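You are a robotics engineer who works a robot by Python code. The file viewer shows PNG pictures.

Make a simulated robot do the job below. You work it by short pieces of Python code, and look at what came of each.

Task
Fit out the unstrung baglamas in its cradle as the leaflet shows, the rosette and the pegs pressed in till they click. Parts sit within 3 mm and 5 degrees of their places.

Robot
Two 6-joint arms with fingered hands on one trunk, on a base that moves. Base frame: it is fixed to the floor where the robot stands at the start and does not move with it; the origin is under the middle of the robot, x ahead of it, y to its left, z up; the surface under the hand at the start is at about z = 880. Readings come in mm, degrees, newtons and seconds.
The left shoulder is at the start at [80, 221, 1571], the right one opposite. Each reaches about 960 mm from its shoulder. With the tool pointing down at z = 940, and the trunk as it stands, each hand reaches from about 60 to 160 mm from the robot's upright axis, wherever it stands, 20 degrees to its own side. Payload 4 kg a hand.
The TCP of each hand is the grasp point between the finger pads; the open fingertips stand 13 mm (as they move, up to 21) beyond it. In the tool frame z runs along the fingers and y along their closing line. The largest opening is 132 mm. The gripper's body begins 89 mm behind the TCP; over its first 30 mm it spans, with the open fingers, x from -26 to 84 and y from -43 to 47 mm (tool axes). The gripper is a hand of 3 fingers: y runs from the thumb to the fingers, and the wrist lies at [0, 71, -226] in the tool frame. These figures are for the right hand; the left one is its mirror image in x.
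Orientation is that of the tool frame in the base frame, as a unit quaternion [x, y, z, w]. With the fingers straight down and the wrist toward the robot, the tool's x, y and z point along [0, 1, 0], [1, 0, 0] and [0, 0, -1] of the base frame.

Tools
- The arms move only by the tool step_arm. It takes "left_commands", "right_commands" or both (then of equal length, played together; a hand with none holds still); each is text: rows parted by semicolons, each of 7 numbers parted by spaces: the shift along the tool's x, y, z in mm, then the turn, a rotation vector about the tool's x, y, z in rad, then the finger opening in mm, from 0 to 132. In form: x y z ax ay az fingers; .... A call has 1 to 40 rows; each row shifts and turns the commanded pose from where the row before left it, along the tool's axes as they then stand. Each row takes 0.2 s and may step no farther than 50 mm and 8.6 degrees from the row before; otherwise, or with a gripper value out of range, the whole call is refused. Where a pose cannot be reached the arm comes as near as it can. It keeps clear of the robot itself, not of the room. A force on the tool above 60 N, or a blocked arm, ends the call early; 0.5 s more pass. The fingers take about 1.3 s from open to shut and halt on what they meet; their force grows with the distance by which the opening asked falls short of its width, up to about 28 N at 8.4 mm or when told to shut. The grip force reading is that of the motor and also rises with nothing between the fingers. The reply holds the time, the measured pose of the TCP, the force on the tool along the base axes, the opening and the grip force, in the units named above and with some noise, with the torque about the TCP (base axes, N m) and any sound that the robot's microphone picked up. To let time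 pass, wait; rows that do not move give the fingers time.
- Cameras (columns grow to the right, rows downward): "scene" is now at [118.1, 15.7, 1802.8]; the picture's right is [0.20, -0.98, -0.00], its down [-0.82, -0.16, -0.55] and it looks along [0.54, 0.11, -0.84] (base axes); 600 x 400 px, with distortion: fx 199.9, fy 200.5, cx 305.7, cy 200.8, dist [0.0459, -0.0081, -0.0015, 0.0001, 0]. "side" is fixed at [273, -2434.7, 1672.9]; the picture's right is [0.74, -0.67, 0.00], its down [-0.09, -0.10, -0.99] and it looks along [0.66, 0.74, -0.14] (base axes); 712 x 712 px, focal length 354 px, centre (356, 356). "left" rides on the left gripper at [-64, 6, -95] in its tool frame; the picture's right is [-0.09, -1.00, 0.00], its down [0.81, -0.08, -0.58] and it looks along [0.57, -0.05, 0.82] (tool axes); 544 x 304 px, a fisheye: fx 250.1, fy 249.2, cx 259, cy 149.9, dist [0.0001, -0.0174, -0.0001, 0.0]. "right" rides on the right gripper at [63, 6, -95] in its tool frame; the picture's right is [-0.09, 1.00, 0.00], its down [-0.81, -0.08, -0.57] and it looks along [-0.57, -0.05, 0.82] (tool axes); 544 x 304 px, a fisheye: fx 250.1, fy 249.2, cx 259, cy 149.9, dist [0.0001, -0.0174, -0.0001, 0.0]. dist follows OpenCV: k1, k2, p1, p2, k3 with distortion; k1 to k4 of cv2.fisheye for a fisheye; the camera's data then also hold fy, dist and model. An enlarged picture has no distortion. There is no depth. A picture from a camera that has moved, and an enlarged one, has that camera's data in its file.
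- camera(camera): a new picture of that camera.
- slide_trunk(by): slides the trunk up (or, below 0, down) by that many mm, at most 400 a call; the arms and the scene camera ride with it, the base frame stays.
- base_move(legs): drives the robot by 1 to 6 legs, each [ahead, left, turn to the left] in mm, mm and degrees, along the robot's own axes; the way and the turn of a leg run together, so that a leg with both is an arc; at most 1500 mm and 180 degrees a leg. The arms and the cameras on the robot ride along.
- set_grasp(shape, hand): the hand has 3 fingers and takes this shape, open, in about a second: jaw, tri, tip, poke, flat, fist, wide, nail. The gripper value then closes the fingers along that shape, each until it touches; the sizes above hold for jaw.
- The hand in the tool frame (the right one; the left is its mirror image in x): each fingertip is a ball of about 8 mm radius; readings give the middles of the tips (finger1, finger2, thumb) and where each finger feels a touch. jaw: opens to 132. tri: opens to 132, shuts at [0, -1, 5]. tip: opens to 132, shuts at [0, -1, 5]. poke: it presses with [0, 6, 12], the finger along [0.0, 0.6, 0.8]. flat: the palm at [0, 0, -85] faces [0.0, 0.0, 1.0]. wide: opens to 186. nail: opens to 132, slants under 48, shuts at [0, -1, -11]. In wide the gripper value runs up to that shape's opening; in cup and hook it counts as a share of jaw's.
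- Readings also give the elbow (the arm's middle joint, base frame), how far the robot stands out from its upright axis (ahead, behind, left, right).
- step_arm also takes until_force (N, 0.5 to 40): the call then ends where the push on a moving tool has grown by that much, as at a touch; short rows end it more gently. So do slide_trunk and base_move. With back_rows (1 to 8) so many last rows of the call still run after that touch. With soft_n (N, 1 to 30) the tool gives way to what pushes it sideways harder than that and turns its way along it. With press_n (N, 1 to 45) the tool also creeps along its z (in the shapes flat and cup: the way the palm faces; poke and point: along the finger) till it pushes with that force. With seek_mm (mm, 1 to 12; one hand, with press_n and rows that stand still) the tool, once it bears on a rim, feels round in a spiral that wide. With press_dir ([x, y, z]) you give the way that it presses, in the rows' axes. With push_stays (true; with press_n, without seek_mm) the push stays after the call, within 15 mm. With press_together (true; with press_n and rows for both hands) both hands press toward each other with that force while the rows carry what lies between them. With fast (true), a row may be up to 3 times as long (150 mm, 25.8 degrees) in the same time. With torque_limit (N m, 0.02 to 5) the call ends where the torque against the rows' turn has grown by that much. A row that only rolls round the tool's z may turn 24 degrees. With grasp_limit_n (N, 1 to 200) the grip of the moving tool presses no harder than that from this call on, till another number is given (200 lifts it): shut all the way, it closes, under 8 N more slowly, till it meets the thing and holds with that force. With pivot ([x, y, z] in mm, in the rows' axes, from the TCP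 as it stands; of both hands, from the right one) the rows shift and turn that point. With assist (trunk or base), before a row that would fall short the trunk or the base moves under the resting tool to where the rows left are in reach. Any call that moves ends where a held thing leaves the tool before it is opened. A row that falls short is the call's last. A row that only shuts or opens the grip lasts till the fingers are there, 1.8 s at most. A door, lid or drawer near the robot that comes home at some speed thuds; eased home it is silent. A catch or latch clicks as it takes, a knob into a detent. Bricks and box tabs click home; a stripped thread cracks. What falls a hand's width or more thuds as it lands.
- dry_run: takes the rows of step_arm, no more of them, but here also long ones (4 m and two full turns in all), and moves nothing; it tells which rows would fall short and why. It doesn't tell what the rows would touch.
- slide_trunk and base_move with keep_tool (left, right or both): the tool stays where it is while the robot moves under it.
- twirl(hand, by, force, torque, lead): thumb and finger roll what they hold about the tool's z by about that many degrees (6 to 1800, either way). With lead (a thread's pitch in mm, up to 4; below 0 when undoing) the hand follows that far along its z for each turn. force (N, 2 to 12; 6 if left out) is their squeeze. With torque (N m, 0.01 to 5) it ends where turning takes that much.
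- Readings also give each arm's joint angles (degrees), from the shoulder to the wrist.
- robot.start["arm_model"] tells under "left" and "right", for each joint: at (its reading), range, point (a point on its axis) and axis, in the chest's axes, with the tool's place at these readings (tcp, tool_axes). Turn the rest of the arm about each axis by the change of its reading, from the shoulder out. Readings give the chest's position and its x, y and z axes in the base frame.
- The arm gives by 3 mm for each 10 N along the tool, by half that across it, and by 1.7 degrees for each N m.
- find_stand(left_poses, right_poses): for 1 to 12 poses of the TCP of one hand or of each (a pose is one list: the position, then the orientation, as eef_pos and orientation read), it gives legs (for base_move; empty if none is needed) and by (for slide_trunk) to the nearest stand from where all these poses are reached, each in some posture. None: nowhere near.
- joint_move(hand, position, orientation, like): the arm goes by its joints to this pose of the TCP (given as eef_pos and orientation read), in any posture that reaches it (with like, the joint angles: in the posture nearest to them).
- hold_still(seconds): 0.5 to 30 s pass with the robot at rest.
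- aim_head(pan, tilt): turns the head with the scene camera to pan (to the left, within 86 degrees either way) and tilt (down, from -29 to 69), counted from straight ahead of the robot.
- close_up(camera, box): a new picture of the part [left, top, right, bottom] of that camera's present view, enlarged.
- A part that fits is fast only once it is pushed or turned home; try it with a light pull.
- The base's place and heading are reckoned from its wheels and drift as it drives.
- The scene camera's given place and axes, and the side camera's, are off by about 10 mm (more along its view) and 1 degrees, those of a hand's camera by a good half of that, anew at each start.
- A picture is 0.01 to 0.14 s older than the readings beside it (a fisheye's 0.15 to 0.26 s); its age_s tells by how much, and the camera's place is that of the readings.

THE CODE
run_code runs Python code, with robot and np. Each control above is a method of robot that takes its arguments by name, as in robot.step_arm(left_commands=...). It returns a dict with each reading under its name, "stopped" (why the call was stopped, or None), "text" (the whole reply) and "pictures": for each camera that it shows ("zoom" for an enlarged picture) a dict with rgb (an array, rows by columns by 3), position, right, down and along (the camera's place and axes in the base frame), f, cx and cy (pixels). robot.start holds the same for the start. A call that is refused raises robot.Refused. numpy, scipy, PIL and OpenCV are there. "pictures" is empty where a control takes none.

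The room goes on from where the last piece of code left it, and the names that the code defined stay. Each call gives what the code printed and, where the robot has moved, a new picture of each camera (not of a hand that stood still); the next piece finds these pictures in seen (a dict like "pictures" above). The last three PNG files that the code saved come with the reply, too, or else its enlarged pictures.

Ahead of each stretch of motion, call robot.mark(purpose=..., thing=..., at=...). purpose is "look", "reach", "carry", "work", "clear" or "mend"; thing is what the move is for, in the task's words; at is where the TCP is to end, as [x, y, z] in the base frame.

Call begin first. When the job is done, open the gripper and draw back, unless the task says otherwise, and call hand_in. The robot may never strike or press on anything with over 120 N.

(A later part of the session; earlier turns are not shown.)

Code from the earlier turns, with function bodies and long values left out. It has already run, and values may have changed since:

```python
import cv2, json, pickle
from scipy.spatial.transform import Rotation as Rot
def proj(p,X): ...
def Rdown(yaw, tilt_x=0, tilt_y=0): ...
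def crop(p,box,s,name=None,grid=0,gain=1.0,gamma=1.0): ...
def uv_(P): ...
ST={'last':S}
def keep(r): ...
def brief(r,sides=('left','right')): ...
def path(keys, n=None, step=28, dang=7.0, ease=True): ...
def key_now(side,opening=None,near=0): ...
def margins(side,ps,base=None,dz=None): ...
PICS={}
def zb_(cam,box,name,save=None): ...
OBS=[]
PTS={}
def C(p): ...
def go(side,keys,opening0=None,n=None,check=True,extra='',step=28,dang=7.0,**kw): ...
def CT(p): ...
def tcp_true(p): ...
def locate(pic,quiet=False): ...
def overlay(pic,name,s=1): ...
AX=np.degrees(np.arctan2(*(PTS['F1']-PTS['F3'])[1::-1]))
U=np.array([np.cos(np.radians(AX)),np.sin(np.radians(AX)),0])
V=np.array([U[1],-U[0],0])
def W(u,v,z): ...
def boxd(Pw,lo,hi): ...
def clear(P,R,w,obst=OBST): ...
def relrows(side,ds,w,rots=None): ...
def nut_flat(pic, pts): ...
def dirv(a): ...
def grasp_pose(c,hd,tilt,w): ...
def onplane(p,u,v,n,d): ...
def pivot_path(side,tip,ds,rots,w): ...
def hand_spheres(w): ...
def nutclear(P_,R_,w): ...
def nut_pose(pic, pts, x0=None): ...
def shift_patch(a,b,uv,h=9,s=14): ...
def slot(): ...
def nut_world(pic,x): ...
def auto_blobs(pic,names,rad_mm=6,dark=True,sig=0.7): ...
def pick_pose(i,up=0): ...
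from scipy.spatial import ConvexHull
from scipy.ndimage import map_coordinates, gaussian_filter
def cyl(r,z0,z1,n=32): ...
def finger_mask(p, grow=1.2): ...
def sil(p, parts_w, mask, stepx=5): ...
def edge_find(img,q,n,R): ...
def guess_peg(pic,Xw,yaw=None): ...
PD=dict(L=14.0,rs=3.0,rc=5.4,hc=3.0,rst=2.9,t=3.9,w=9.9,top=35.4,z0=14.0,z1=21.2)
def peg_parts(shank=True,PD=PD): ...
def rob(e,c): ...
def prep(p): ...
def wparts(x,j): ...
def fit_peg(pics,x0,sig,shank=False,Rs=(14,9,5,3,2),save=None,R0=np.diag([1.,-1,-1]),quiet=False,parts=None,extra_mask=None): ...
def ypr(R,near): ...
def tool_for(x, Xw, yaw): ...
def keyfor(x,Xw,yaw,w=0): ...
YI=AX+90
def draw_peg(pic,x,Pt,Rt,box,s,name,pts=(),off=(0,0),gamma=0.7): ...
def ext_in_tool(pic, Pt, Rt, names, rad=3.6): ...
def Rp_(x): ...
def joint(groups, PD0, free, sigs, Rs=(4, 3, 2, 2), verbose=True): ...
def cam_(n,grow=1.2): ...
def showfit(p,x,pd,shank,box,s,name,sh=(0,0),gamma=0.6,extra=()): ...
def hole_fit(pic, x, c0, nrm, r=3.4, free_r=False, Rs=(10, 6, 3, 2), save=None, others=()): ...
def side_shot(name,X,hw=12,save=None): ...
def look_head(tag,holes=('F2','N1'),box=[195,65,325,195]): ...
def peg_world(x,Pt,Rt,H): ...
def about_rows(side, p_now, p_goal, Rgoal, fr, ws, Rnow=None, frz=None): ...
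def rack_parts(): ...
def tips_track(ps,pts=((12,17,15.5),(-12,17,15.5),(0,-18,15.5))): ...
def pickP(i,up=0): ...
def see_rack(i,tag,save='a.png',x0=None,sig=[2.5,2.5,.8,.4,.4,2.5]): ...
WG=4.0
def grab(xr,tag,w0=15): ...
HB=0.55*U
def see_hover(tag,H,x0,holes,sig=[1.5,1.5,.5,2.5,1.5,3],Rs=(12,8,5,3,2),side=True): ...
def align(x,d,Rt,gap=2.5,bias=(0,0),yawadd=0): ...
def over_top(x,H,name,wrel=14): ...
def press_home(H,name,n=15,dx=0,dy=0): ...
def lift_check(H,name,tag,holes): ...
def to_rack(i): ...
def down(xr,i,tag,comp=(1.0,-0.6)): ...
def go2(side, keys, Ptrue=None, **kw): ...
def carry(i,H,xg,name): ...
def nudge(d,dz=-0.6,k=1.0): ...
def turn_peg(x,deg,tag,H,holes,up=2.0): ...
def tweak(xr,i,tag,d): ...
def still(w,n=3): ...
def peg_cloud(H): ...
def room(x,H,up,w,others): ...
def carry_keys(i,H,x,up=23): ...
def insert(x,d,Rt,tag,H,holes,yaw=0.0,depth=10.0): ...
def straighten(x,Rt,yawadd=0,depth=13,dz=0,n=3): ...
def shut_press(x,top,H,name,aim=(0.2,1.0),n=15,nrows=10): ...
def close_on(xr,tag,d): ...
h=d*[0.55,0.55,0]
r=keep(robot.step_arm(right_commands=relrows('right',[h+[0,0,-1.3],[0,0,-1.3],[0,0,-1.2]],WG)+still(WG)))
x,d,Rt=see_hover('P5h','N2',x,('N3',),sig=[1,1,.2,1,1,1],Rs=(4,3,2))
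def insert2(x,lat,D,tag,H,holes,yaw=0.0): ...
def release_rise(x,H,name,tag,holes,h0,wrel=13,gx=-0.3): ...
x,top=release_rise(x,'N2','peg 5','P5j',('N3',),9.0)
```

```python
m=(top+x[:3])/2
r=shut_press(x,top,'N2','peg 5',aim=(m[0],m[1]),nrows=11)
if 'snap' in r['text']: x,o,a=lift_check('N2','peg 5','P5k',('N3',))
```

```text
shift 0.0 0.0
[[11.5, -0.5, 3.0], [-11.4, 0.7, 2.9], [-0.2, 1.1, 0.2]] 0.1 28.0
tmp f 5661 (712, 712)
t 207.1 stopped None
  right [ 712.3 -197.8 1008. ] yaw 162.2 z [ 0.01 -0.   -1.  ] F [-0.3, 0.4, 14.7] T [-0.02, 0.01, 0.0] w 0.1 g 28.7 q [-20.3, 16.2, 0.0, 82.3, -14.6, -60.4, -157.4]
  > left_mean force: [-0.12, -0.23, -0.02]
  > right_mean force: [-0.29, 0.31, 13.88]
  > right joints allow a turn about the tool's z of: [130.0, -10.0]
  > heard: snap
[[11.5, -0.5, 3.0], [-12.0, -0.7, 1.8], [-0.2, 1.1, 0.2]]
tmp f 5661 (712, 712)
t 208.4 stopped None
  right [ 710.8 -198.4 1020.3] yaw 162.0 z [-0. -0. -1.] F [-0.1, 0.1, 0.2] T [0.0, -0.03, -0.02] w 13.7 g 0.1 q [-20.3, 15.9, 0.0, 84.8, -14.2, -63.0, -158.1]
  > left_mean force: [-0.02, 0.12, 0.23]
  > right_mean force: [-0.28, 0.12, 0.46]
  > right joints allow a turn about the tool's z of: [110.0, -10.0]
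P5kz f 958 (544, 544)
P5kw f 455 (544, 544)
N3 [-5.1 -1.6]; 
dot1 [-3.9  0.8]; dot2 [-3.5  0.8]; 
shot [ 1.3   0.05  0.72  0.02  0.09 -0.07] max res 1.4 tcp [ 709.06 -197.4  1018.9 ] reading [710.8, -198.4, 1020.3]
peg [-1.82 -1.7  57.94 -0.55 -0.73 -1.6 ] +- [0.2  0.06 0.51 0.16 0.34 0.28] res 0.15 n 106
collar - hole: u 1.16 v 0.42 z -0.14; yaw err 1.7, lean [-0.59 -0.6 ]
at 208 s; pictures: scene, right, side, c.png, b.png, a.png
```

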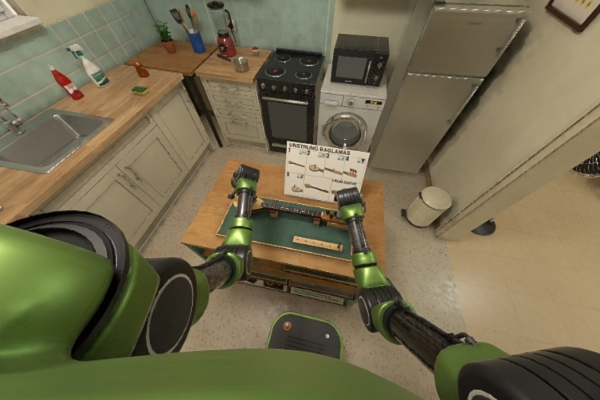

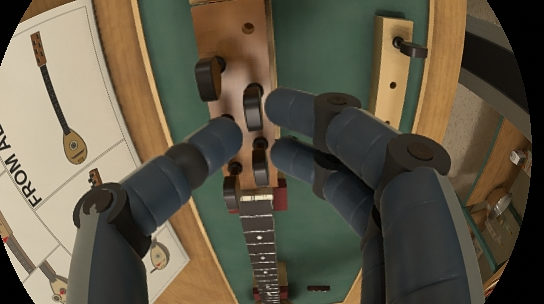

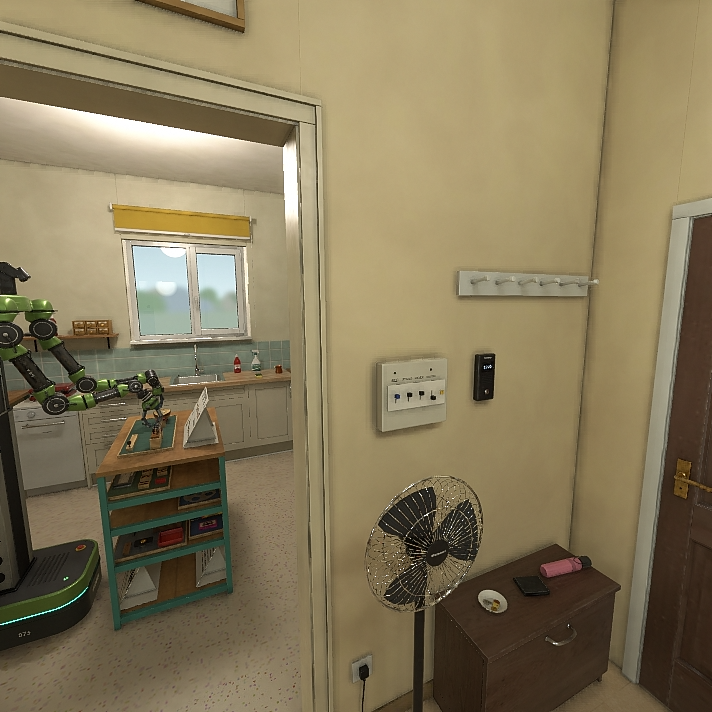

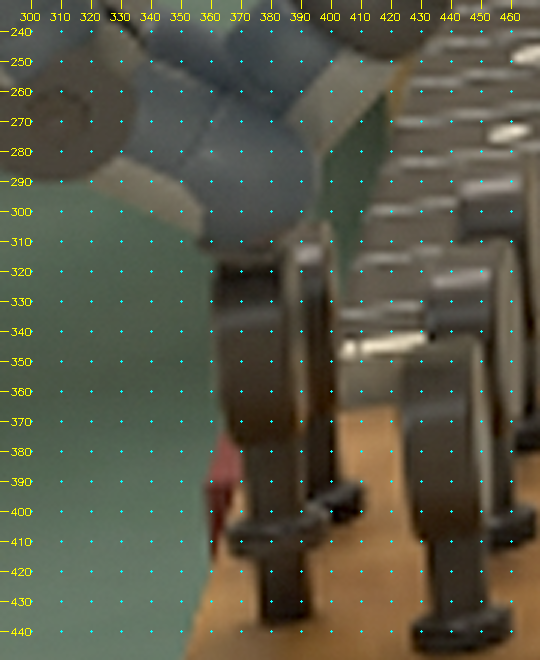

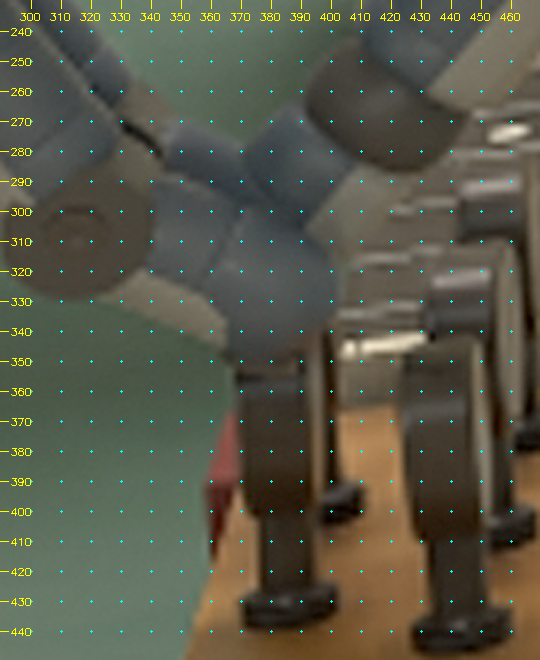

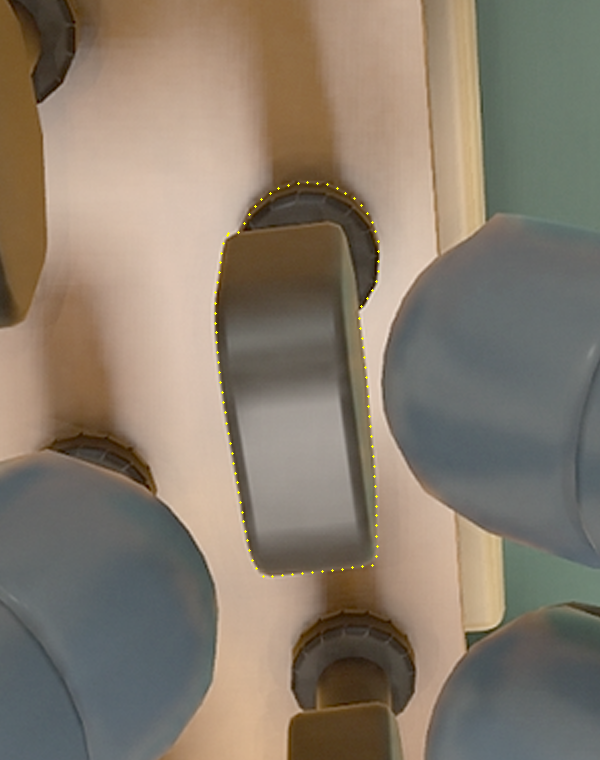

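```python
GRIP=np.array([0.2,-1.7,32.3])
Ptrue=tcp_true('P5kw')[0]
keys=to_rack(5);u0,v0=uv_(Ptrue)[:2];keys[0]=(W(u0-3,v0-38,1024),*keys[0][1:])
keys[2]=(keys[2][0]+0.3*U+0.6*V,AX-2,*keys[2][2:]);keys[3]=(keys[3][0]+0.3*U+0.6*V-0.8*V,AX-3,*keys[3][2:])
ps=path([key_now('right',15,near=160)]+keys);m=margins('right',ps);print(m);tips_track(ps[:5]);assert m[0].min()>=3
robot.mark(purpose='reach',thing='peg 6',at=list(map(float,pickP(5))))
r=go2('right',keys,Ptrue,opening0=15,extra=still(15))
xr=see_rack(5,'P6a')
assert abs(xr[0])<5 and abs(xr[1]+2)<4 and 37<xr[2]<46
xr=down(xr,5,'P6b',comp=(0.6,-0.6))
```

```text
(array([14., 18., 22., 27., 32., 38., 38., 34., 31., 27., 24., 21., 18., 15., 12.,  8.,  6.,  6.,  6.,  7.]), array([ -27.,   12.,    0.,   79.,  -34., -108.,  -66.]))
162 [(18, 720, 1005), (42, 720, 1005), (30, 755, 1005)]
159 [(19, 713, 1006), (43, 715, 1006), (29, 749, 1006)]
155 [(20, 705, 1007), (43, 708, 1007), (27, 741, 1007)]
151 [(21, 696, 1008), (44, 701, 1008), (26, 733, 1008)]
146 [(22, 687, 1009), (45, 694, 1009), (24, 724, 1008)]
t 212.9 stopped None
  right [ 590.4 -179.5  952.2] yaw 69.3 z [ 0.02  0.04 -1.  ] F [-0.5, 0.1, 0.8] T [-0.01, -0.01, -0.04] w 13.7 g 0.1 q [-27.2, 12.0, 0.0, 79.2, -34.1, -108.3, -66.3]
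  > left_mean force: [-0.71, -0.09, 0.26]
  > right_mean force: [-0.11, -0.06, 0.1]
  > right joints allow a turn about the tool's z of: [10.0, -100.0]
  rows 19 min margin 6.0 err [-0.44  0.23  0.22] tips [[11.8, 15.4, 5.0], [-11.8, 14.9, 5.3], [1.3, -16.3, 3.8]]
P6a f 1067 (544, 544)
guess [ 1.33 -2.39 42.17  2.33  0.17 -2.8 ]
peg [ 1.4  -2.25 42.16  2.37  0.53 -2.45] +- [0.16 0.06 0.42 0.12 0.31 0.22] res 0.3 n 130
  peg - map [ 0.14 -0.06  0.02]
t 214.0 stopped None
  right [ 590.2 -179.1  941.8] yaw 69.4 z [ 0.02  0.04 -1.  ] F [-1.1, 0.4, -0.5] T [-0.02, 0.03, 0.05] w 13.7 g 0.1 q [-27.3, 11.9, 0.0, 77.6, -33.8, -106.9, -65.3]
  > left_mean force: [-0.08, 0.04, 0.13]
  > right_mean force: [0.23, -0.28, 0.17]
  > right joints allow a turn about the tool's z of: [20.0, -100.0]
P6b f 1067 (544, 544)
guess [ 0.2  -1.7  32.3   2.37  0.53 -2.45]
peg [-0.19 -1.54 31.99  2.45  0.81 -2.92] +- [0.14 0.05 0.3  0.1  0.26 0.19] res 0.31 n 141
  peg - map [0.06 0.47 0.37]
at 214 s; pictures: scene, right, side, a.png
```

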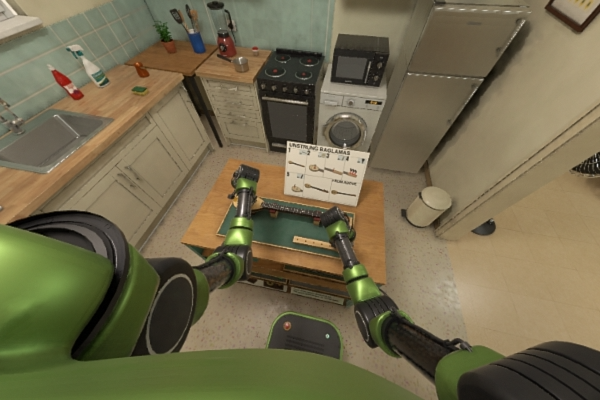

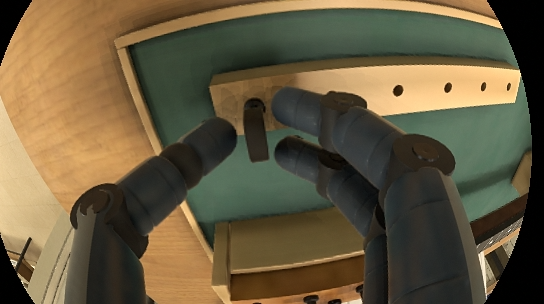

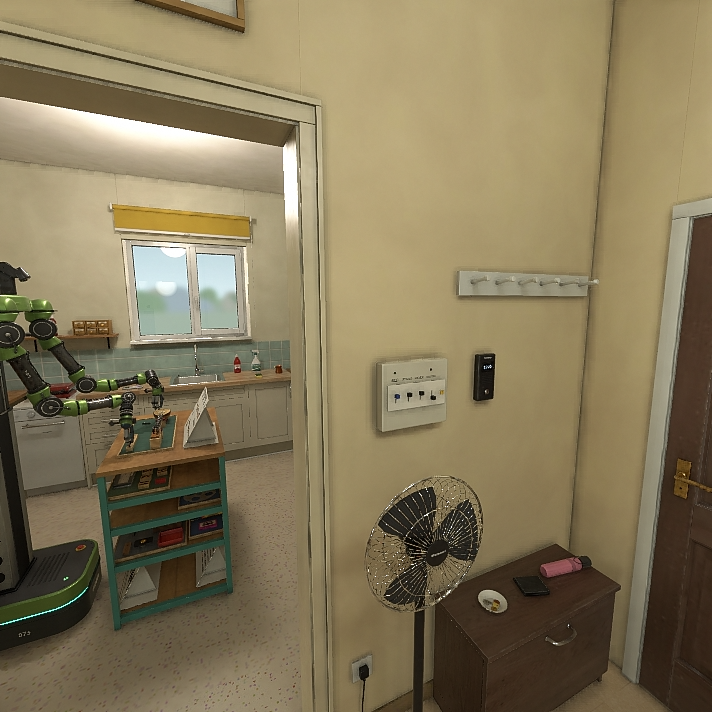

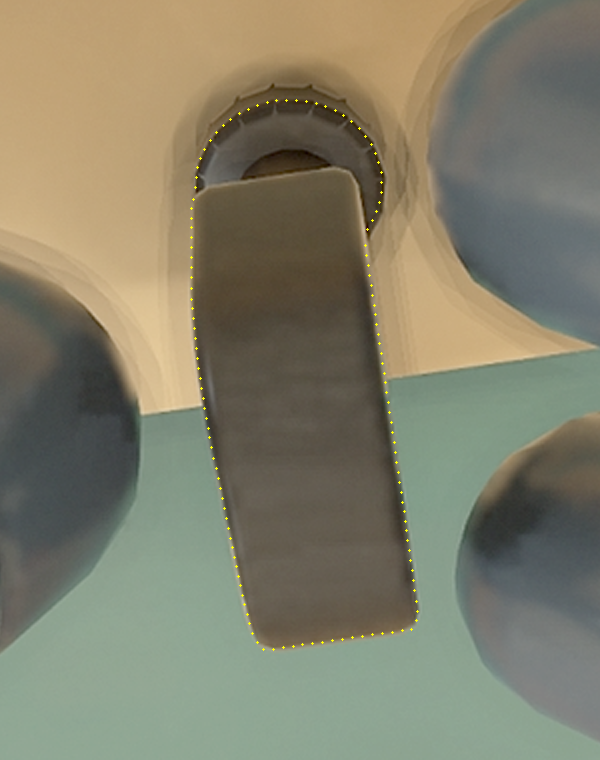

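```python
xg=close_on(xr,'P6c',np.zeros(3))
xg=fit_peg(['P6c'],np.r_[xr[0],xg[1:4],0.5,xg[5]],[1.0,1.5,.6,1.5,.6,5],Rs=(5,3,2),parts=rack_parts());showfit(CT('P6c'),xg,PD,False,[140,90,420,480],2,'a.png')
for up,w in ((8,3),(8,13)): print(up,w,room(xg,'N3',up,w,['F3','N2']))
keys=carry_keys(5,'N3',xg,up=24);ps=path([key_now('right',WG,near=72)]+keys);m=margins('right',ps);print(m);tips_track(ps,((0,-3.5,48),(12,11,15.5),(-12,11,15.5),(0,-12,15.5)))
```

```text
t 215.6 stopped None
  right [ 590.2 -179.1  941.8] yaw 69.4 z [ 0.02  0.04 -1.  ] F [0.0, 0.7, 0.5] T [0.01, 0.0, 0.0] w 9.7 g 8.4 q [-27.3, 11.9, 0.0, 77.6, -33.8, -106.9, -65.3]
  > left_mean force: [0.11, 0.22, 0.12]
  > right_mean force: [-0.08, 0.02, 0.08]
  > right_touch: [[10.1, 4.0, 4.5], [-10.4, 5.2, 3.6], [-0.7, -3.2, 2.5]]
  > right joints allow a turn about the tool's z of: [20.0, -100.0]
[[11.8, 9.5, 3.8], [-12.0, 10.7, 4.7], [-0.1, -10.3, 2.9]]
P6c f 1067 (544, 544)
peg [ 1.07 -1.84 31.23  3.13  3.93 -3.38] +- [0.18 0.07 0.44 0.18 0.48 0.3 ] res 0.2 n 63
peg [ 0.27 -1.91 30.8   3.39  1.48 -3.47] +- [0.16 0.09 0.33 0.15 0.32 0.31] res 0.21 n 62
8 3 {'F3': [26.2, 17.1, 4.1], 'N2': [32.5, 9.1, 21.8]}
8 13 {'F3': [30.0, 22.0, 2.7], 'N2': [33.4, 11.1, 23.5]}
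(array([ 8.,  7.,  6.,  6.,  7.,  9., 12., 15., 19., 22., 26., 30., 33., 37., 38., 32., 26., 21., 16., 12.]), array([ -15.,   16.,    0.,   84.,  -11.,  -65., -160.]))
69 [(10, 617, 894), (23, 605, 927), (22, 629, 927), (0, 616, 926)]
69 [(10, 617, 900), (23, 605, 933), (22, 629, 933), (0, 616, 932)]
70 [(10, 617, 907), (23, 605, 940), (22, 629, 941), (0, 616, 940)]
71 [(10, 617, 916), (23, 605, 949), (22, 629, 949), (0, 616, 948)]
74 [(9, 620, 923), (22, 608, 956), (23, 632, 956), (0, 621, 955)]
79 [(9, 629, 931), (20, 616, 964), (24, 639, 964), (-1, 631, 963)]
86 [(8, 640, 937), (18, 625, 971), (24, 649, 971), (-1, 642, 970)]
92 [(7, 648, 943), (15, 632, 977), (23, 655, 977), (-2, 651, 976)]
98 [(6, 655, 950), (12, 639, 983), (23, 660, 983), (-3, 659, 982)]
104 [(4, 662, 956), (8, 645, 989), (21, 665, 989), (-5, 667, 988)]
111 [(2, 669, 961), (5, 651, 994), (20, 670, 995), (-6, 675, 993)]
118 [(1, 675, 966), (1, 657, 999), (18, 674, 999), (-7, 682, 998)]
125 [(-1, 682, 969), (-3, 664, 1002), (16, 679, 1003), (-8, 690, 1001)]
131 [(-2, 690, 971), (-7, 672, 1004), (14, 685, 1004), (-8, 698, 1003)]
137 [(-3, 698, 971), (-10, 681, 1004), (12, 691, 1004), (-9, 707, 1003)]
142 [(-4, 706, 971), (-12, 690, 1004), (10, 698, 1004), (-9, 716, 1003)]
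147 [(-5, 715, 970), (-14, 699, 1003), (9, 705, 1004), (-8, 724, 1002)]
151 [(-5, 723, 970), (-16, 708, 1003), (8, 713, 1003), (-8, 733, 1002)]
155 [(-6, 731, 969), (-17, 717, 1002), (7, 719, 1003), (-8, 741, 1001)]
159 [(-6, 737, 968), (-18, 724, 1001), (6, 725, 1001), (-7, 748, 1000)]
at 216 s; pictures: scene, right, side, a.png
```

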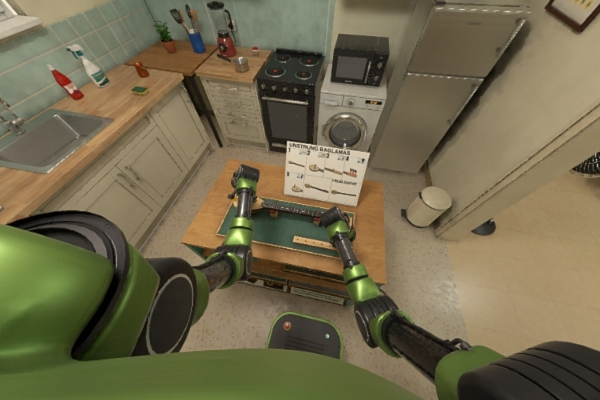

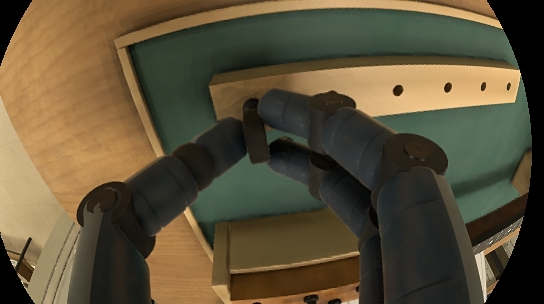

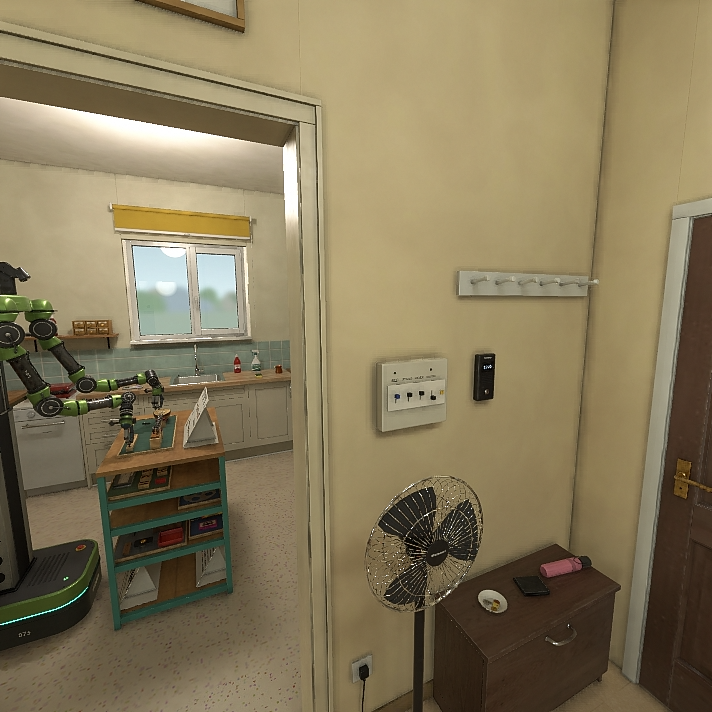

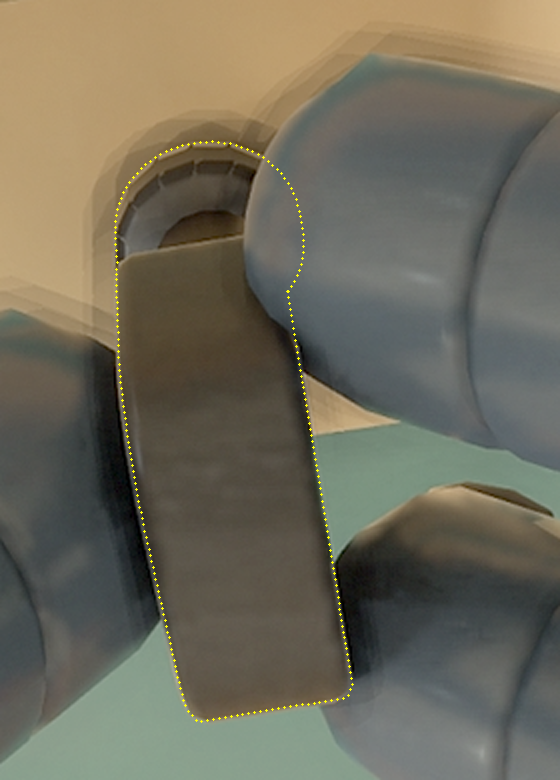

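```python
robot.mark(purpose='carry',thing='peg 6',at=list(map(float,PTS['N3']+[0,0,40])))
r=go('right',keys,opening0=WG,extra=still(WG))
def look_head(tag,holes=(),box=[195,65,325,195]):
    zb_('right',box,tag+'z');zb_('right',[150,10,390,250],tag+'w')
    if holes: auto_blobs(tag+'w',list(holes),4)
    auto_blobs(tag+'w',['dot1','dot2'],4.5,False)
    if any(o[0]==tag+'w' for o in OBS): return locate(tag+'w')
    return tcp_true(tag+'w')
x,d,Rt=see_hover('P6d','N3',xg,())
```

```text
t 220.1 stopped None
  right [ 696.8 -234.4 1015. ] yaw 158.3 z [-0.04  0.05 -1.  ] F [0.8, -0.3, -0.5] T [0.03, -0.01, -0.01] w 8.7 g 7.9 q [-15.2, 15.5, 0.0, 85.2, -10.7, -65.1, -159.5]
  > left_mean force: [-0.41, 0.0, -0.22]
  > right_mean force: [0.22, 0.23, -0.2]
  > right_touch: [[10.6, 4.6, 4.6], [-9.8, 5.2, 3.7], [-0.2, -3.3, 3.4]]
  > right joints allow a turn about the tool's z of: [110.0, -10.0]
  rows 19 min margin 6.0 err [-1.8  -1.1  -0.99] tips [[12.5, 9.6, 4.3], [-12.0, 10.7, 4.7], [-0.1, -10.3, 2.9]]
P6dz f 971 (544, 544)
P6dw f 455 (544, 544)
blob miss 265.7466839589753 530.1039452435923

peg [ 0.01 -2.48 30.4   4.65  0.47 -1.83] +- [0.21 0.06 0.39 0.09 0.26 0.42] res 0.19 n 69
hole [-1.23 -4.86 54.06] r 3.46 n 35 moved [-0.59  0.52]
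tip->hole u 1.52 v 0.76 z -7.52; yaw err -2.0 lean [ 1.57 -1.21]
P6ds f 5661 (712, 712)
at 220 s; pictures: scene, right, side, a.png, b.png
```

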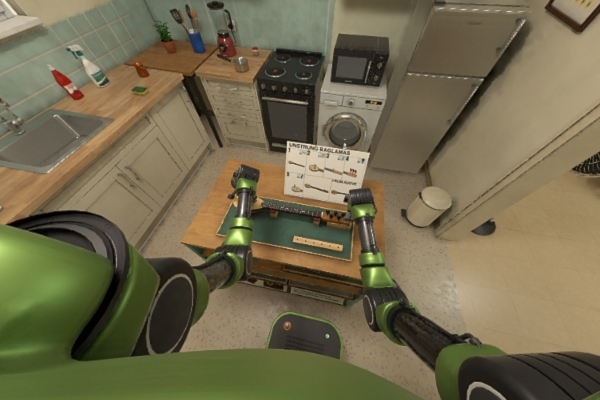

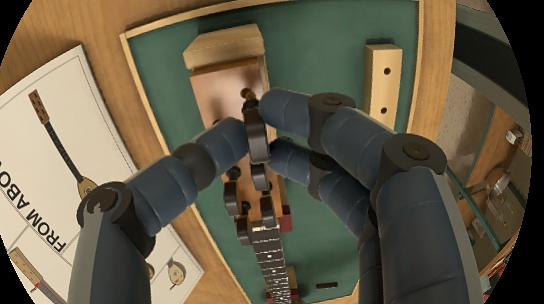

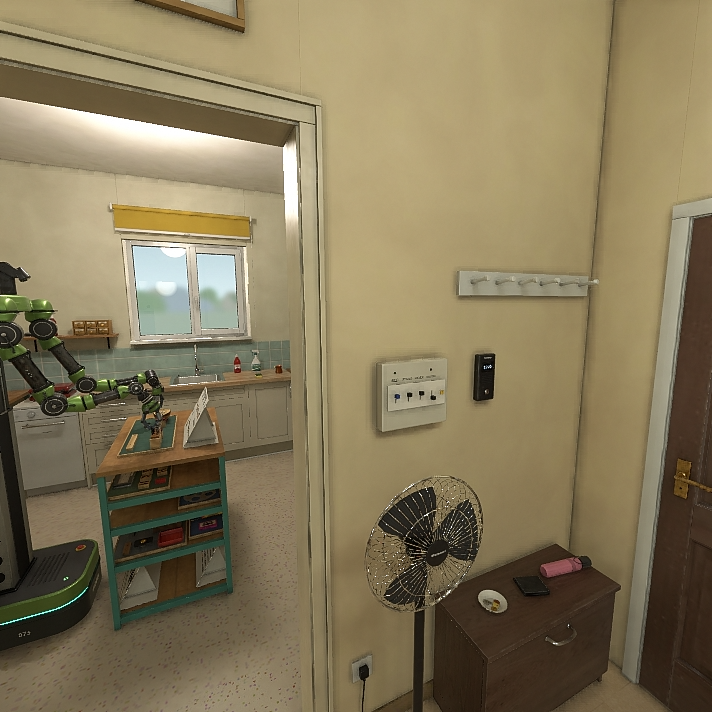

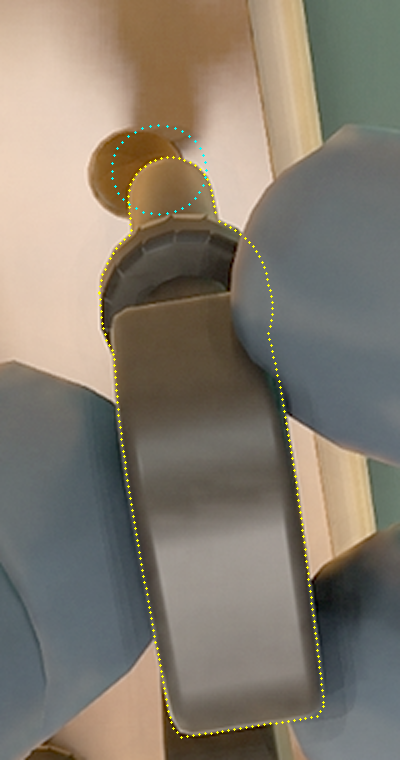

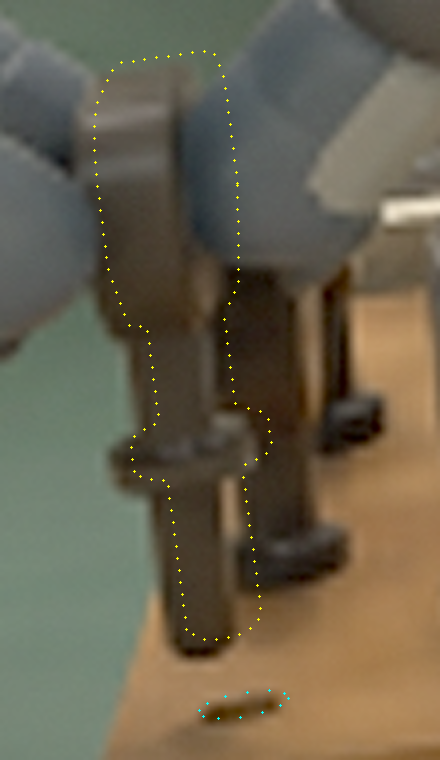

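```python
def hole_search(pic,x,c0,Rt,r=3.46,rng=3.5):
    p=CT(pic);im=prep(p).sum(2);m=finger_mask(p)
    for v in peg_parts(True):
        uv=proj(p,x[:3]+v@Rp_(x).T);h=ConvexHull(uv);mm=np.zeros_like(m);cv2.fillConvexPoly(mm,uv[h.vertices].round().astype(np.int32),1);m|=cv2.dilate(mm,np.ones((7,7),np.uint8))
    e1,e2=Rt.T@U,Rt.T@V;th=np.radians(np.arange(0,360,6))[:,None];dirs=np.cos(th)*e1+np.sin(th)*e2;best=(-1,None)
    for a in np.arange(-rng,rng+.01,0.2):
        for b in np.arange(-rng,rng+.01,0.2):
            c=c0+a*e1+b*e2;qi=proj(p,c+(r-0.3)*dirs);qo=proj(p,c+(r+0.3)*dirs)
            ok=m[qi[:,1].astype(int),qi[:,0].astype(int)]==0
            g=map_coordinates(im,[qo[:,1],qo[:,0]],order=1)-map_coordinates(im,[qi[:,1],qi[:,0]],order=1)
            s=np.sqrt(np.clip(g[ok],0,None)).sum()
            if s>best[0]: best=(s,c)
    return best[1]
def see_hover2(tag,H,x0,gap=None,sig=[1,1,.2,1,1,1.5],Rs=(5,3,2),new=True):
    Pt,Rt=look_head(tag,(),box=[195,55,325,185]) if new else tcp_true(tag+'w')
    x=fit_peg([tag+'z'],x0,sig,shank=True,Rs=Rs);tip=x[:3]+Rp_(x)@[0,0,-PD['L']];up=Rt.T@[0,0,1.]
    c0=Rt.T@(PTS[H]+HB-Pt)
    if gap is not None: c0=c0+up*((tip-c0)@up-gap)
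    c=hole_fit(tag+'z',x,hole_search(tag+'z',x,c0,Rt),up,r=3.46,Rs=(3,2))
    p=CT(tag+'z');th=np.radians(np.arange(0,360,10))[:,None];ring=c+3.46*(np.cos(th)*(Rt.T@U)+np.sin(th)*(Rt.T@V))
    showfit(p,x,PD,True,[150,90,350,470],2,'a.png',extra=[ring])
    d=Rt@(c-tip);a=ypr(Rt@Rot.from_rotvec(x[3:],degrees=True).as_matrix(),162)
    print('tip->hole u %.2f v %.2f z %.2f; yaw err %.1f lean'%(d@U,d@V,d[2],a[0]-YI),a[1:])
    Pt=PTS[H]+HB-Rt@c
    if new: side_shot(tag+'s',PTS[H]+[0,0,20],8)
    q=C(tag+'s');q['cx']+=0.5;q['cy']+=0.9
    q.update(position=Rt.T@(q['position']-Pt),right=Rt.T@q['right'],down=Rt.T@q['down'],along=Rt.T@q['along'])
    uv=proj(q,c).astype(int);showfit(q,x,PD,True,[uv[0]-60,uv[1]-175,uv[0]+50,uv[1]+15],4,'b.png',extra=[ring[::3]])
    return x,d,Rt
x,d,Rt=see_hover2('P6d','N3',x,gap=6.4,new=False)
```

```text
peg [ 0.03 -2.48 30.34  4.64  0.43 -1.83] +- [0.11 0.05 0.19 0.09 0.18 0.39] res 0.16 n 69
hole [-0.88 -6.49 52.78] r 3.46 n 38 moved [ 0.04 -0.08]
tip->hole u 1.04 v 2.42 z -6.40; yaw err -2.0 lean [ 1.56 -1.26]
at 220 s; pictures: a.png, b.png
```

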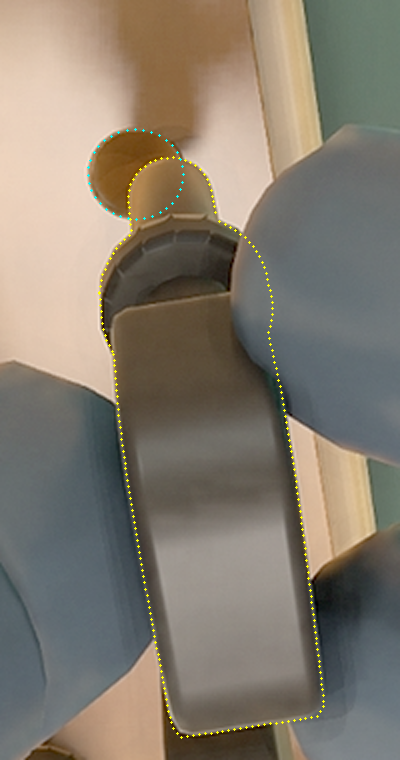

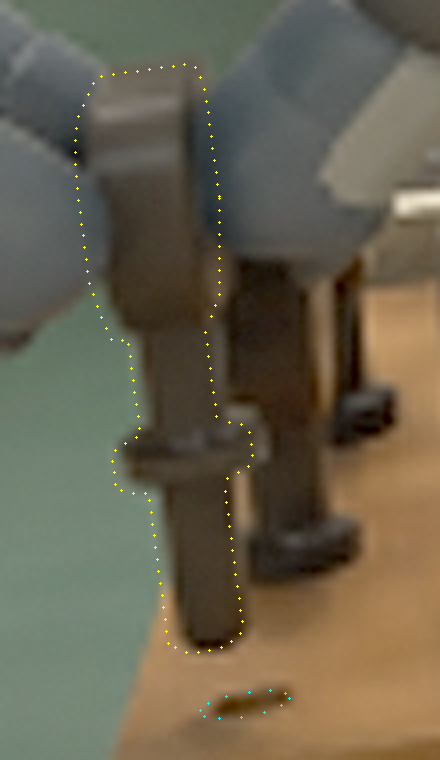

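```python
r=align(x,d,Rt,gap=2.2,bias=(-0.2,-0.6),yawadd=-0.7)
x,d,Rt=see_hover2('P6e','N3',x,gap=2.3)
```

```text
t 221.2 stopped None
  right [ 700.1 -232.1 1011.5] yaw 159.9 z [-0.08  0.03 -1.  ] F [0.0, 0.5, 0.7] T [0.02, 0.0, -0.01] w 8.8 g 7.5 q [-15.6, 17.3, 0.0, 82.1, -10.7, -65.6, -161.0]
  > left_mean force: [-0.18, -0.29, -0.16]
  > right_mean force: [0.33, 0.05, 0.05]
  > right_touch: [[10.7, 4.3, 4.1], [-10.3, 4.9, 3.9], [0.1, -2.8, 3.3]]
  > right joints allow a turn about the tool's z of: [110.0, -10.0]
P6ez f 971 (544, 544)
P6ew f 455 (544, 544)

peg [ 0.03 -2.47 30.3   4.7   0.33 -2.31] +- [0.11 0.05 0.19 0.09 0.2  0.37] res 0.16 n 65
hole [ 0.9  -4.16 48.72] r 3.48 n 38 moved [-0.17  0.22]
tip->hole u -0.80 v 0.14 z -2.30; yaw err 0.1 lean [-0.04  0.  ]
P6es f 5661 (712, 712)
at 221 s; pictures: scene, right, side, a.png, b.png
```

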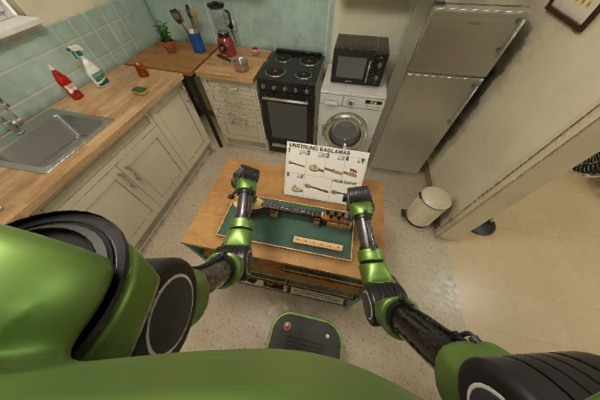

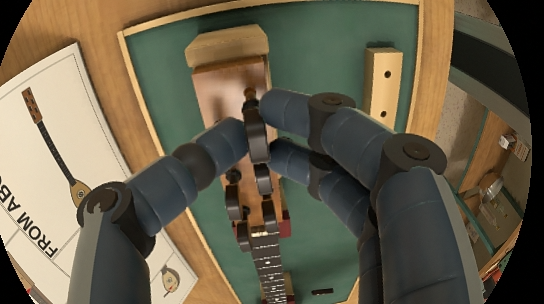

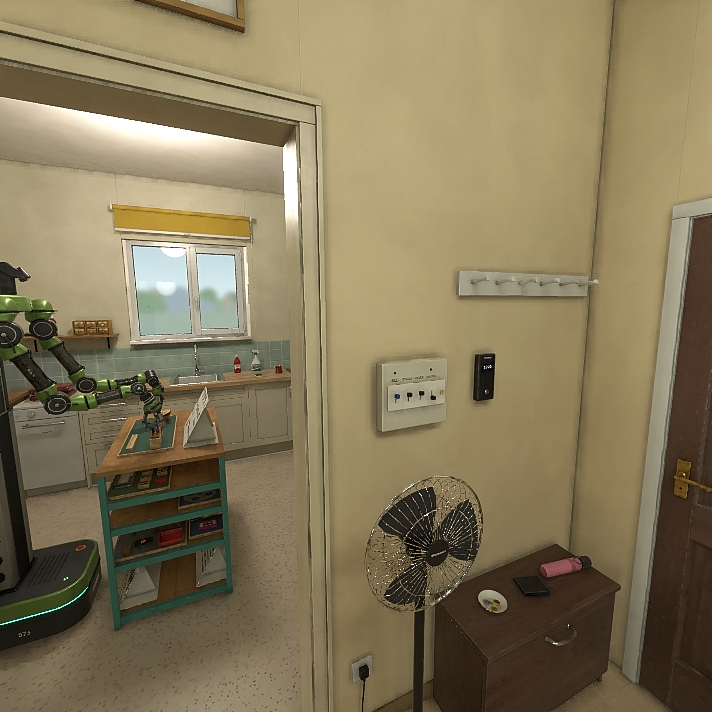

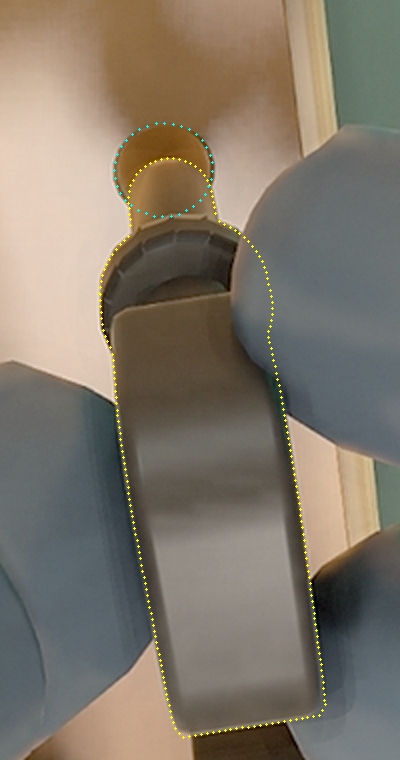

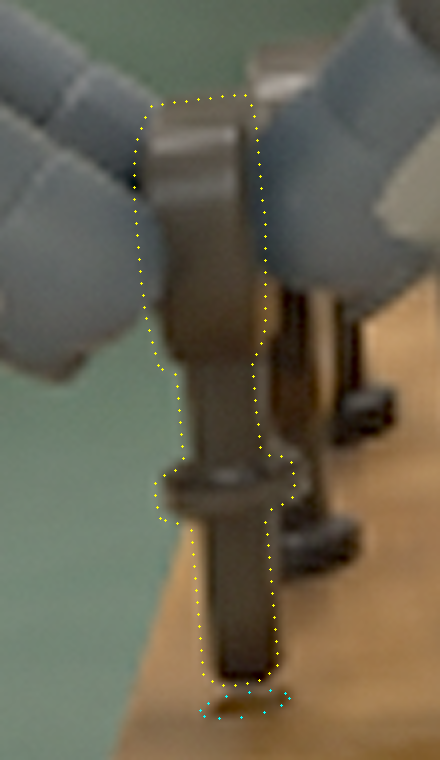

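```python
r=keep(robot.step_arm(right_commands=relrows('right',[-0.35*U+[0,0,-1.5],[0,0,-1.5],[0,0,-1.4]],WG)+still(WG)));brief(r,('right',))
fz=r['right_mean force'][2] if 'right_mean force' in r else r['right_ft_force'][2];print('fz',fz)
x,d,Rt=see_hover2('P6f','N3',x,gap=-1.6)
if fz<1.0 and np.linalg.norm(d[:2])<0.8:
    x,o,a=insert2(x,np.zeros(3),8.0,'P6g','N3',())
```

```text
t 222.5 stopped None
  right [ 700.  -233.8 1006.1] yaw 159.9 z [-0.08  0.03 -1.  ] F [0.3, 0.6, 1.0] T [0.0, 0.0, 0.02] w 8.8 g 7.7 q [-15.5, 17.2, 0.0, 81.5, -10.7, -64.9, -160.9]
  > left_mean force: [-0.14, 0.36, -0.28]
  > right_mean force: [0.08, -0.37, -0.05]
  > right_touch: [[9.7, 3.7, 4.4], [-9.7, 5.3, 4.1], [0.0, -2.9, 3.3]]
  > right joints allow a turn about the tool's z of: [120.0, -10.0]
fz -0.05
P6fz f 971 (544, 544)
P6fw f 455 (544, 544)

peg [-0.01 -2.35 30.28  4.21  0.27 -1.74] +- [0.12 0.05 0.19 0.1  0.21 0.36] res 0.17 n 64
hole [ 0.54 -3.53 44.83] r 3.46 n 31 moved [-0.28 -0.44]
tip->hole u -0.51 v 0.11 z 1.60; yaw err -0.5 lean [-0.56 -0.03]
P6fs f 5661 (712, 712)
t 224.1 stopped None
  right [ 701.7 -232.3 1000.1] yaw 159.9 z [-0.08  0.03 -1.  ] F [-0.5, -0.5, 1.6] T [0.01, 0.0, 0.02] w 9.0 g 8.0 q [-15.6, 17.3, 0.0, 80.3, -10.8, -63.8, -160.6]
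  > left_mean force: [0.04, 0.01, 0.17]
  > right_mean force: [-0.18, -0.3, 2.29]
  > right_touch: [[9.4, 4.8, 4.0], [-9.7, 4.8, 4.6], [0.0, -2.9, 3.2]]
  > right joints allow a turn about the tool's z of: [150.0, -10.0]
[[12.5, 9.6, 4.3], [-12.5, 9.7, 4.1], [-0.1, -10.3, 2.9]]
P6gz f 981 (544, 544)
P6gw f 455 (544, 544)

peg [ 0.32 -2.18 30.07  3.83  1.16 -1.27] +- [0.16 0.08 0.33 0.14 0.36 0.38] res 0.24 n 57
collar - hole: u 0.48 v 1.49 z 7.72; yaw err -0.9, lean [-0.91  0.9 ]
P6gs f 5661 (712, 712)
at 224 s; pictures: scene, right, side, a.png, b.png
```

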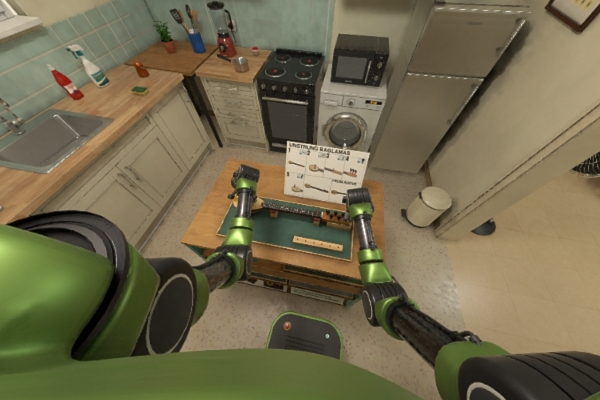

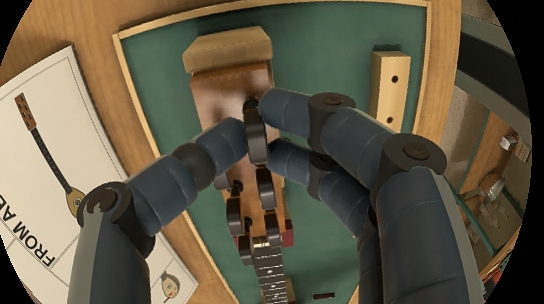

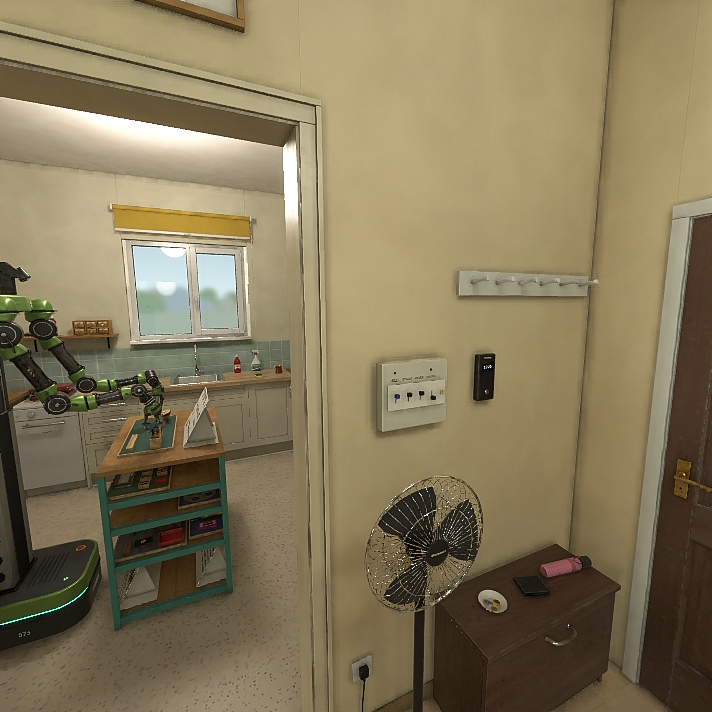

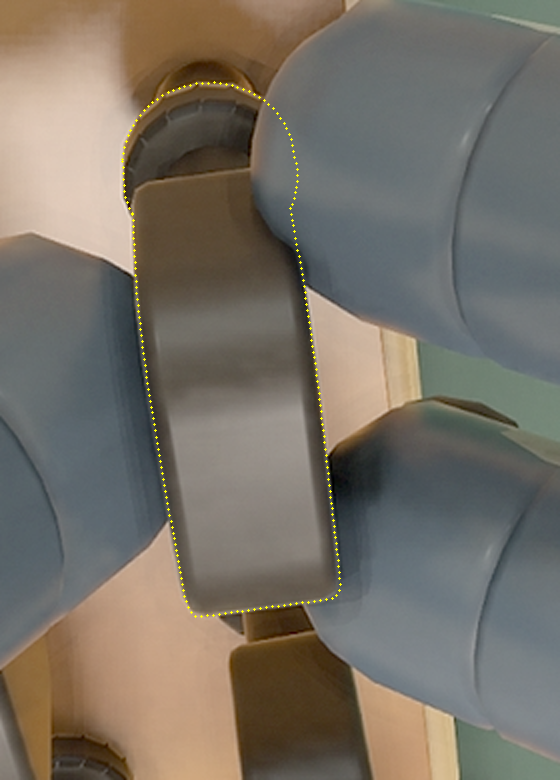

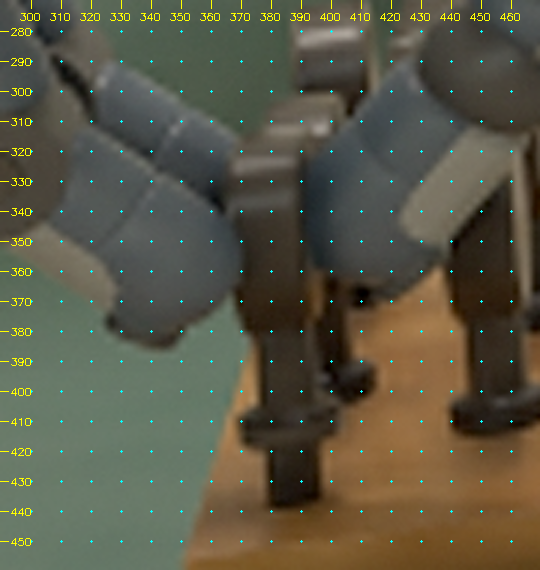

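```python
x,top=release_rise(x,'N3','peg 6','P6h',(),7.7,gx=-0.2)
```

```text
t 225.9 stopped None
  right [ 699.8 -234.5 1020.3] yaw 161.8 z [-0.    0.01 -1.  ] F [0.2, 0.0, -0.3] T [0.01, 0.01, 0.01] w 13.4 g 0.0 q [-15.8, 14.6, 0.0, 87.0, -10.9, -63.2, -162.7]
  > left_mean force: [0.02, 0.05, -0.15]
  > right_mean force: [-0.18, -0.16, 0.17]
  > right joints allow a turn about the tool's z of: [110.0, 0.0]
P6hz f 958 (544, 544)
P6hw f 455 (544, 544)
dot1 [-0.2 -0.4]; 
shot [ 0.08  0.12 -0.06 -0.01  0.   -0.  ] max res 0.1 tcp [ 699.15 -233.57 1020.14] reading [699.8, -234.5, 1020.3]
peg [-0.32  0.08 51.61 -0.87  0.14  1.19] +- [0.19 0.06 0.5  0.14 0.37 0.29] res 0.16 n 111
collar - hole: u 0.59 v 0.15 z 7.40; yaw err -1.5, lean [-1.2  -0.15]
top in tool [-0.4  -0.46 16.01]
at 226 s; pictures: scene, right, side, a.png
```

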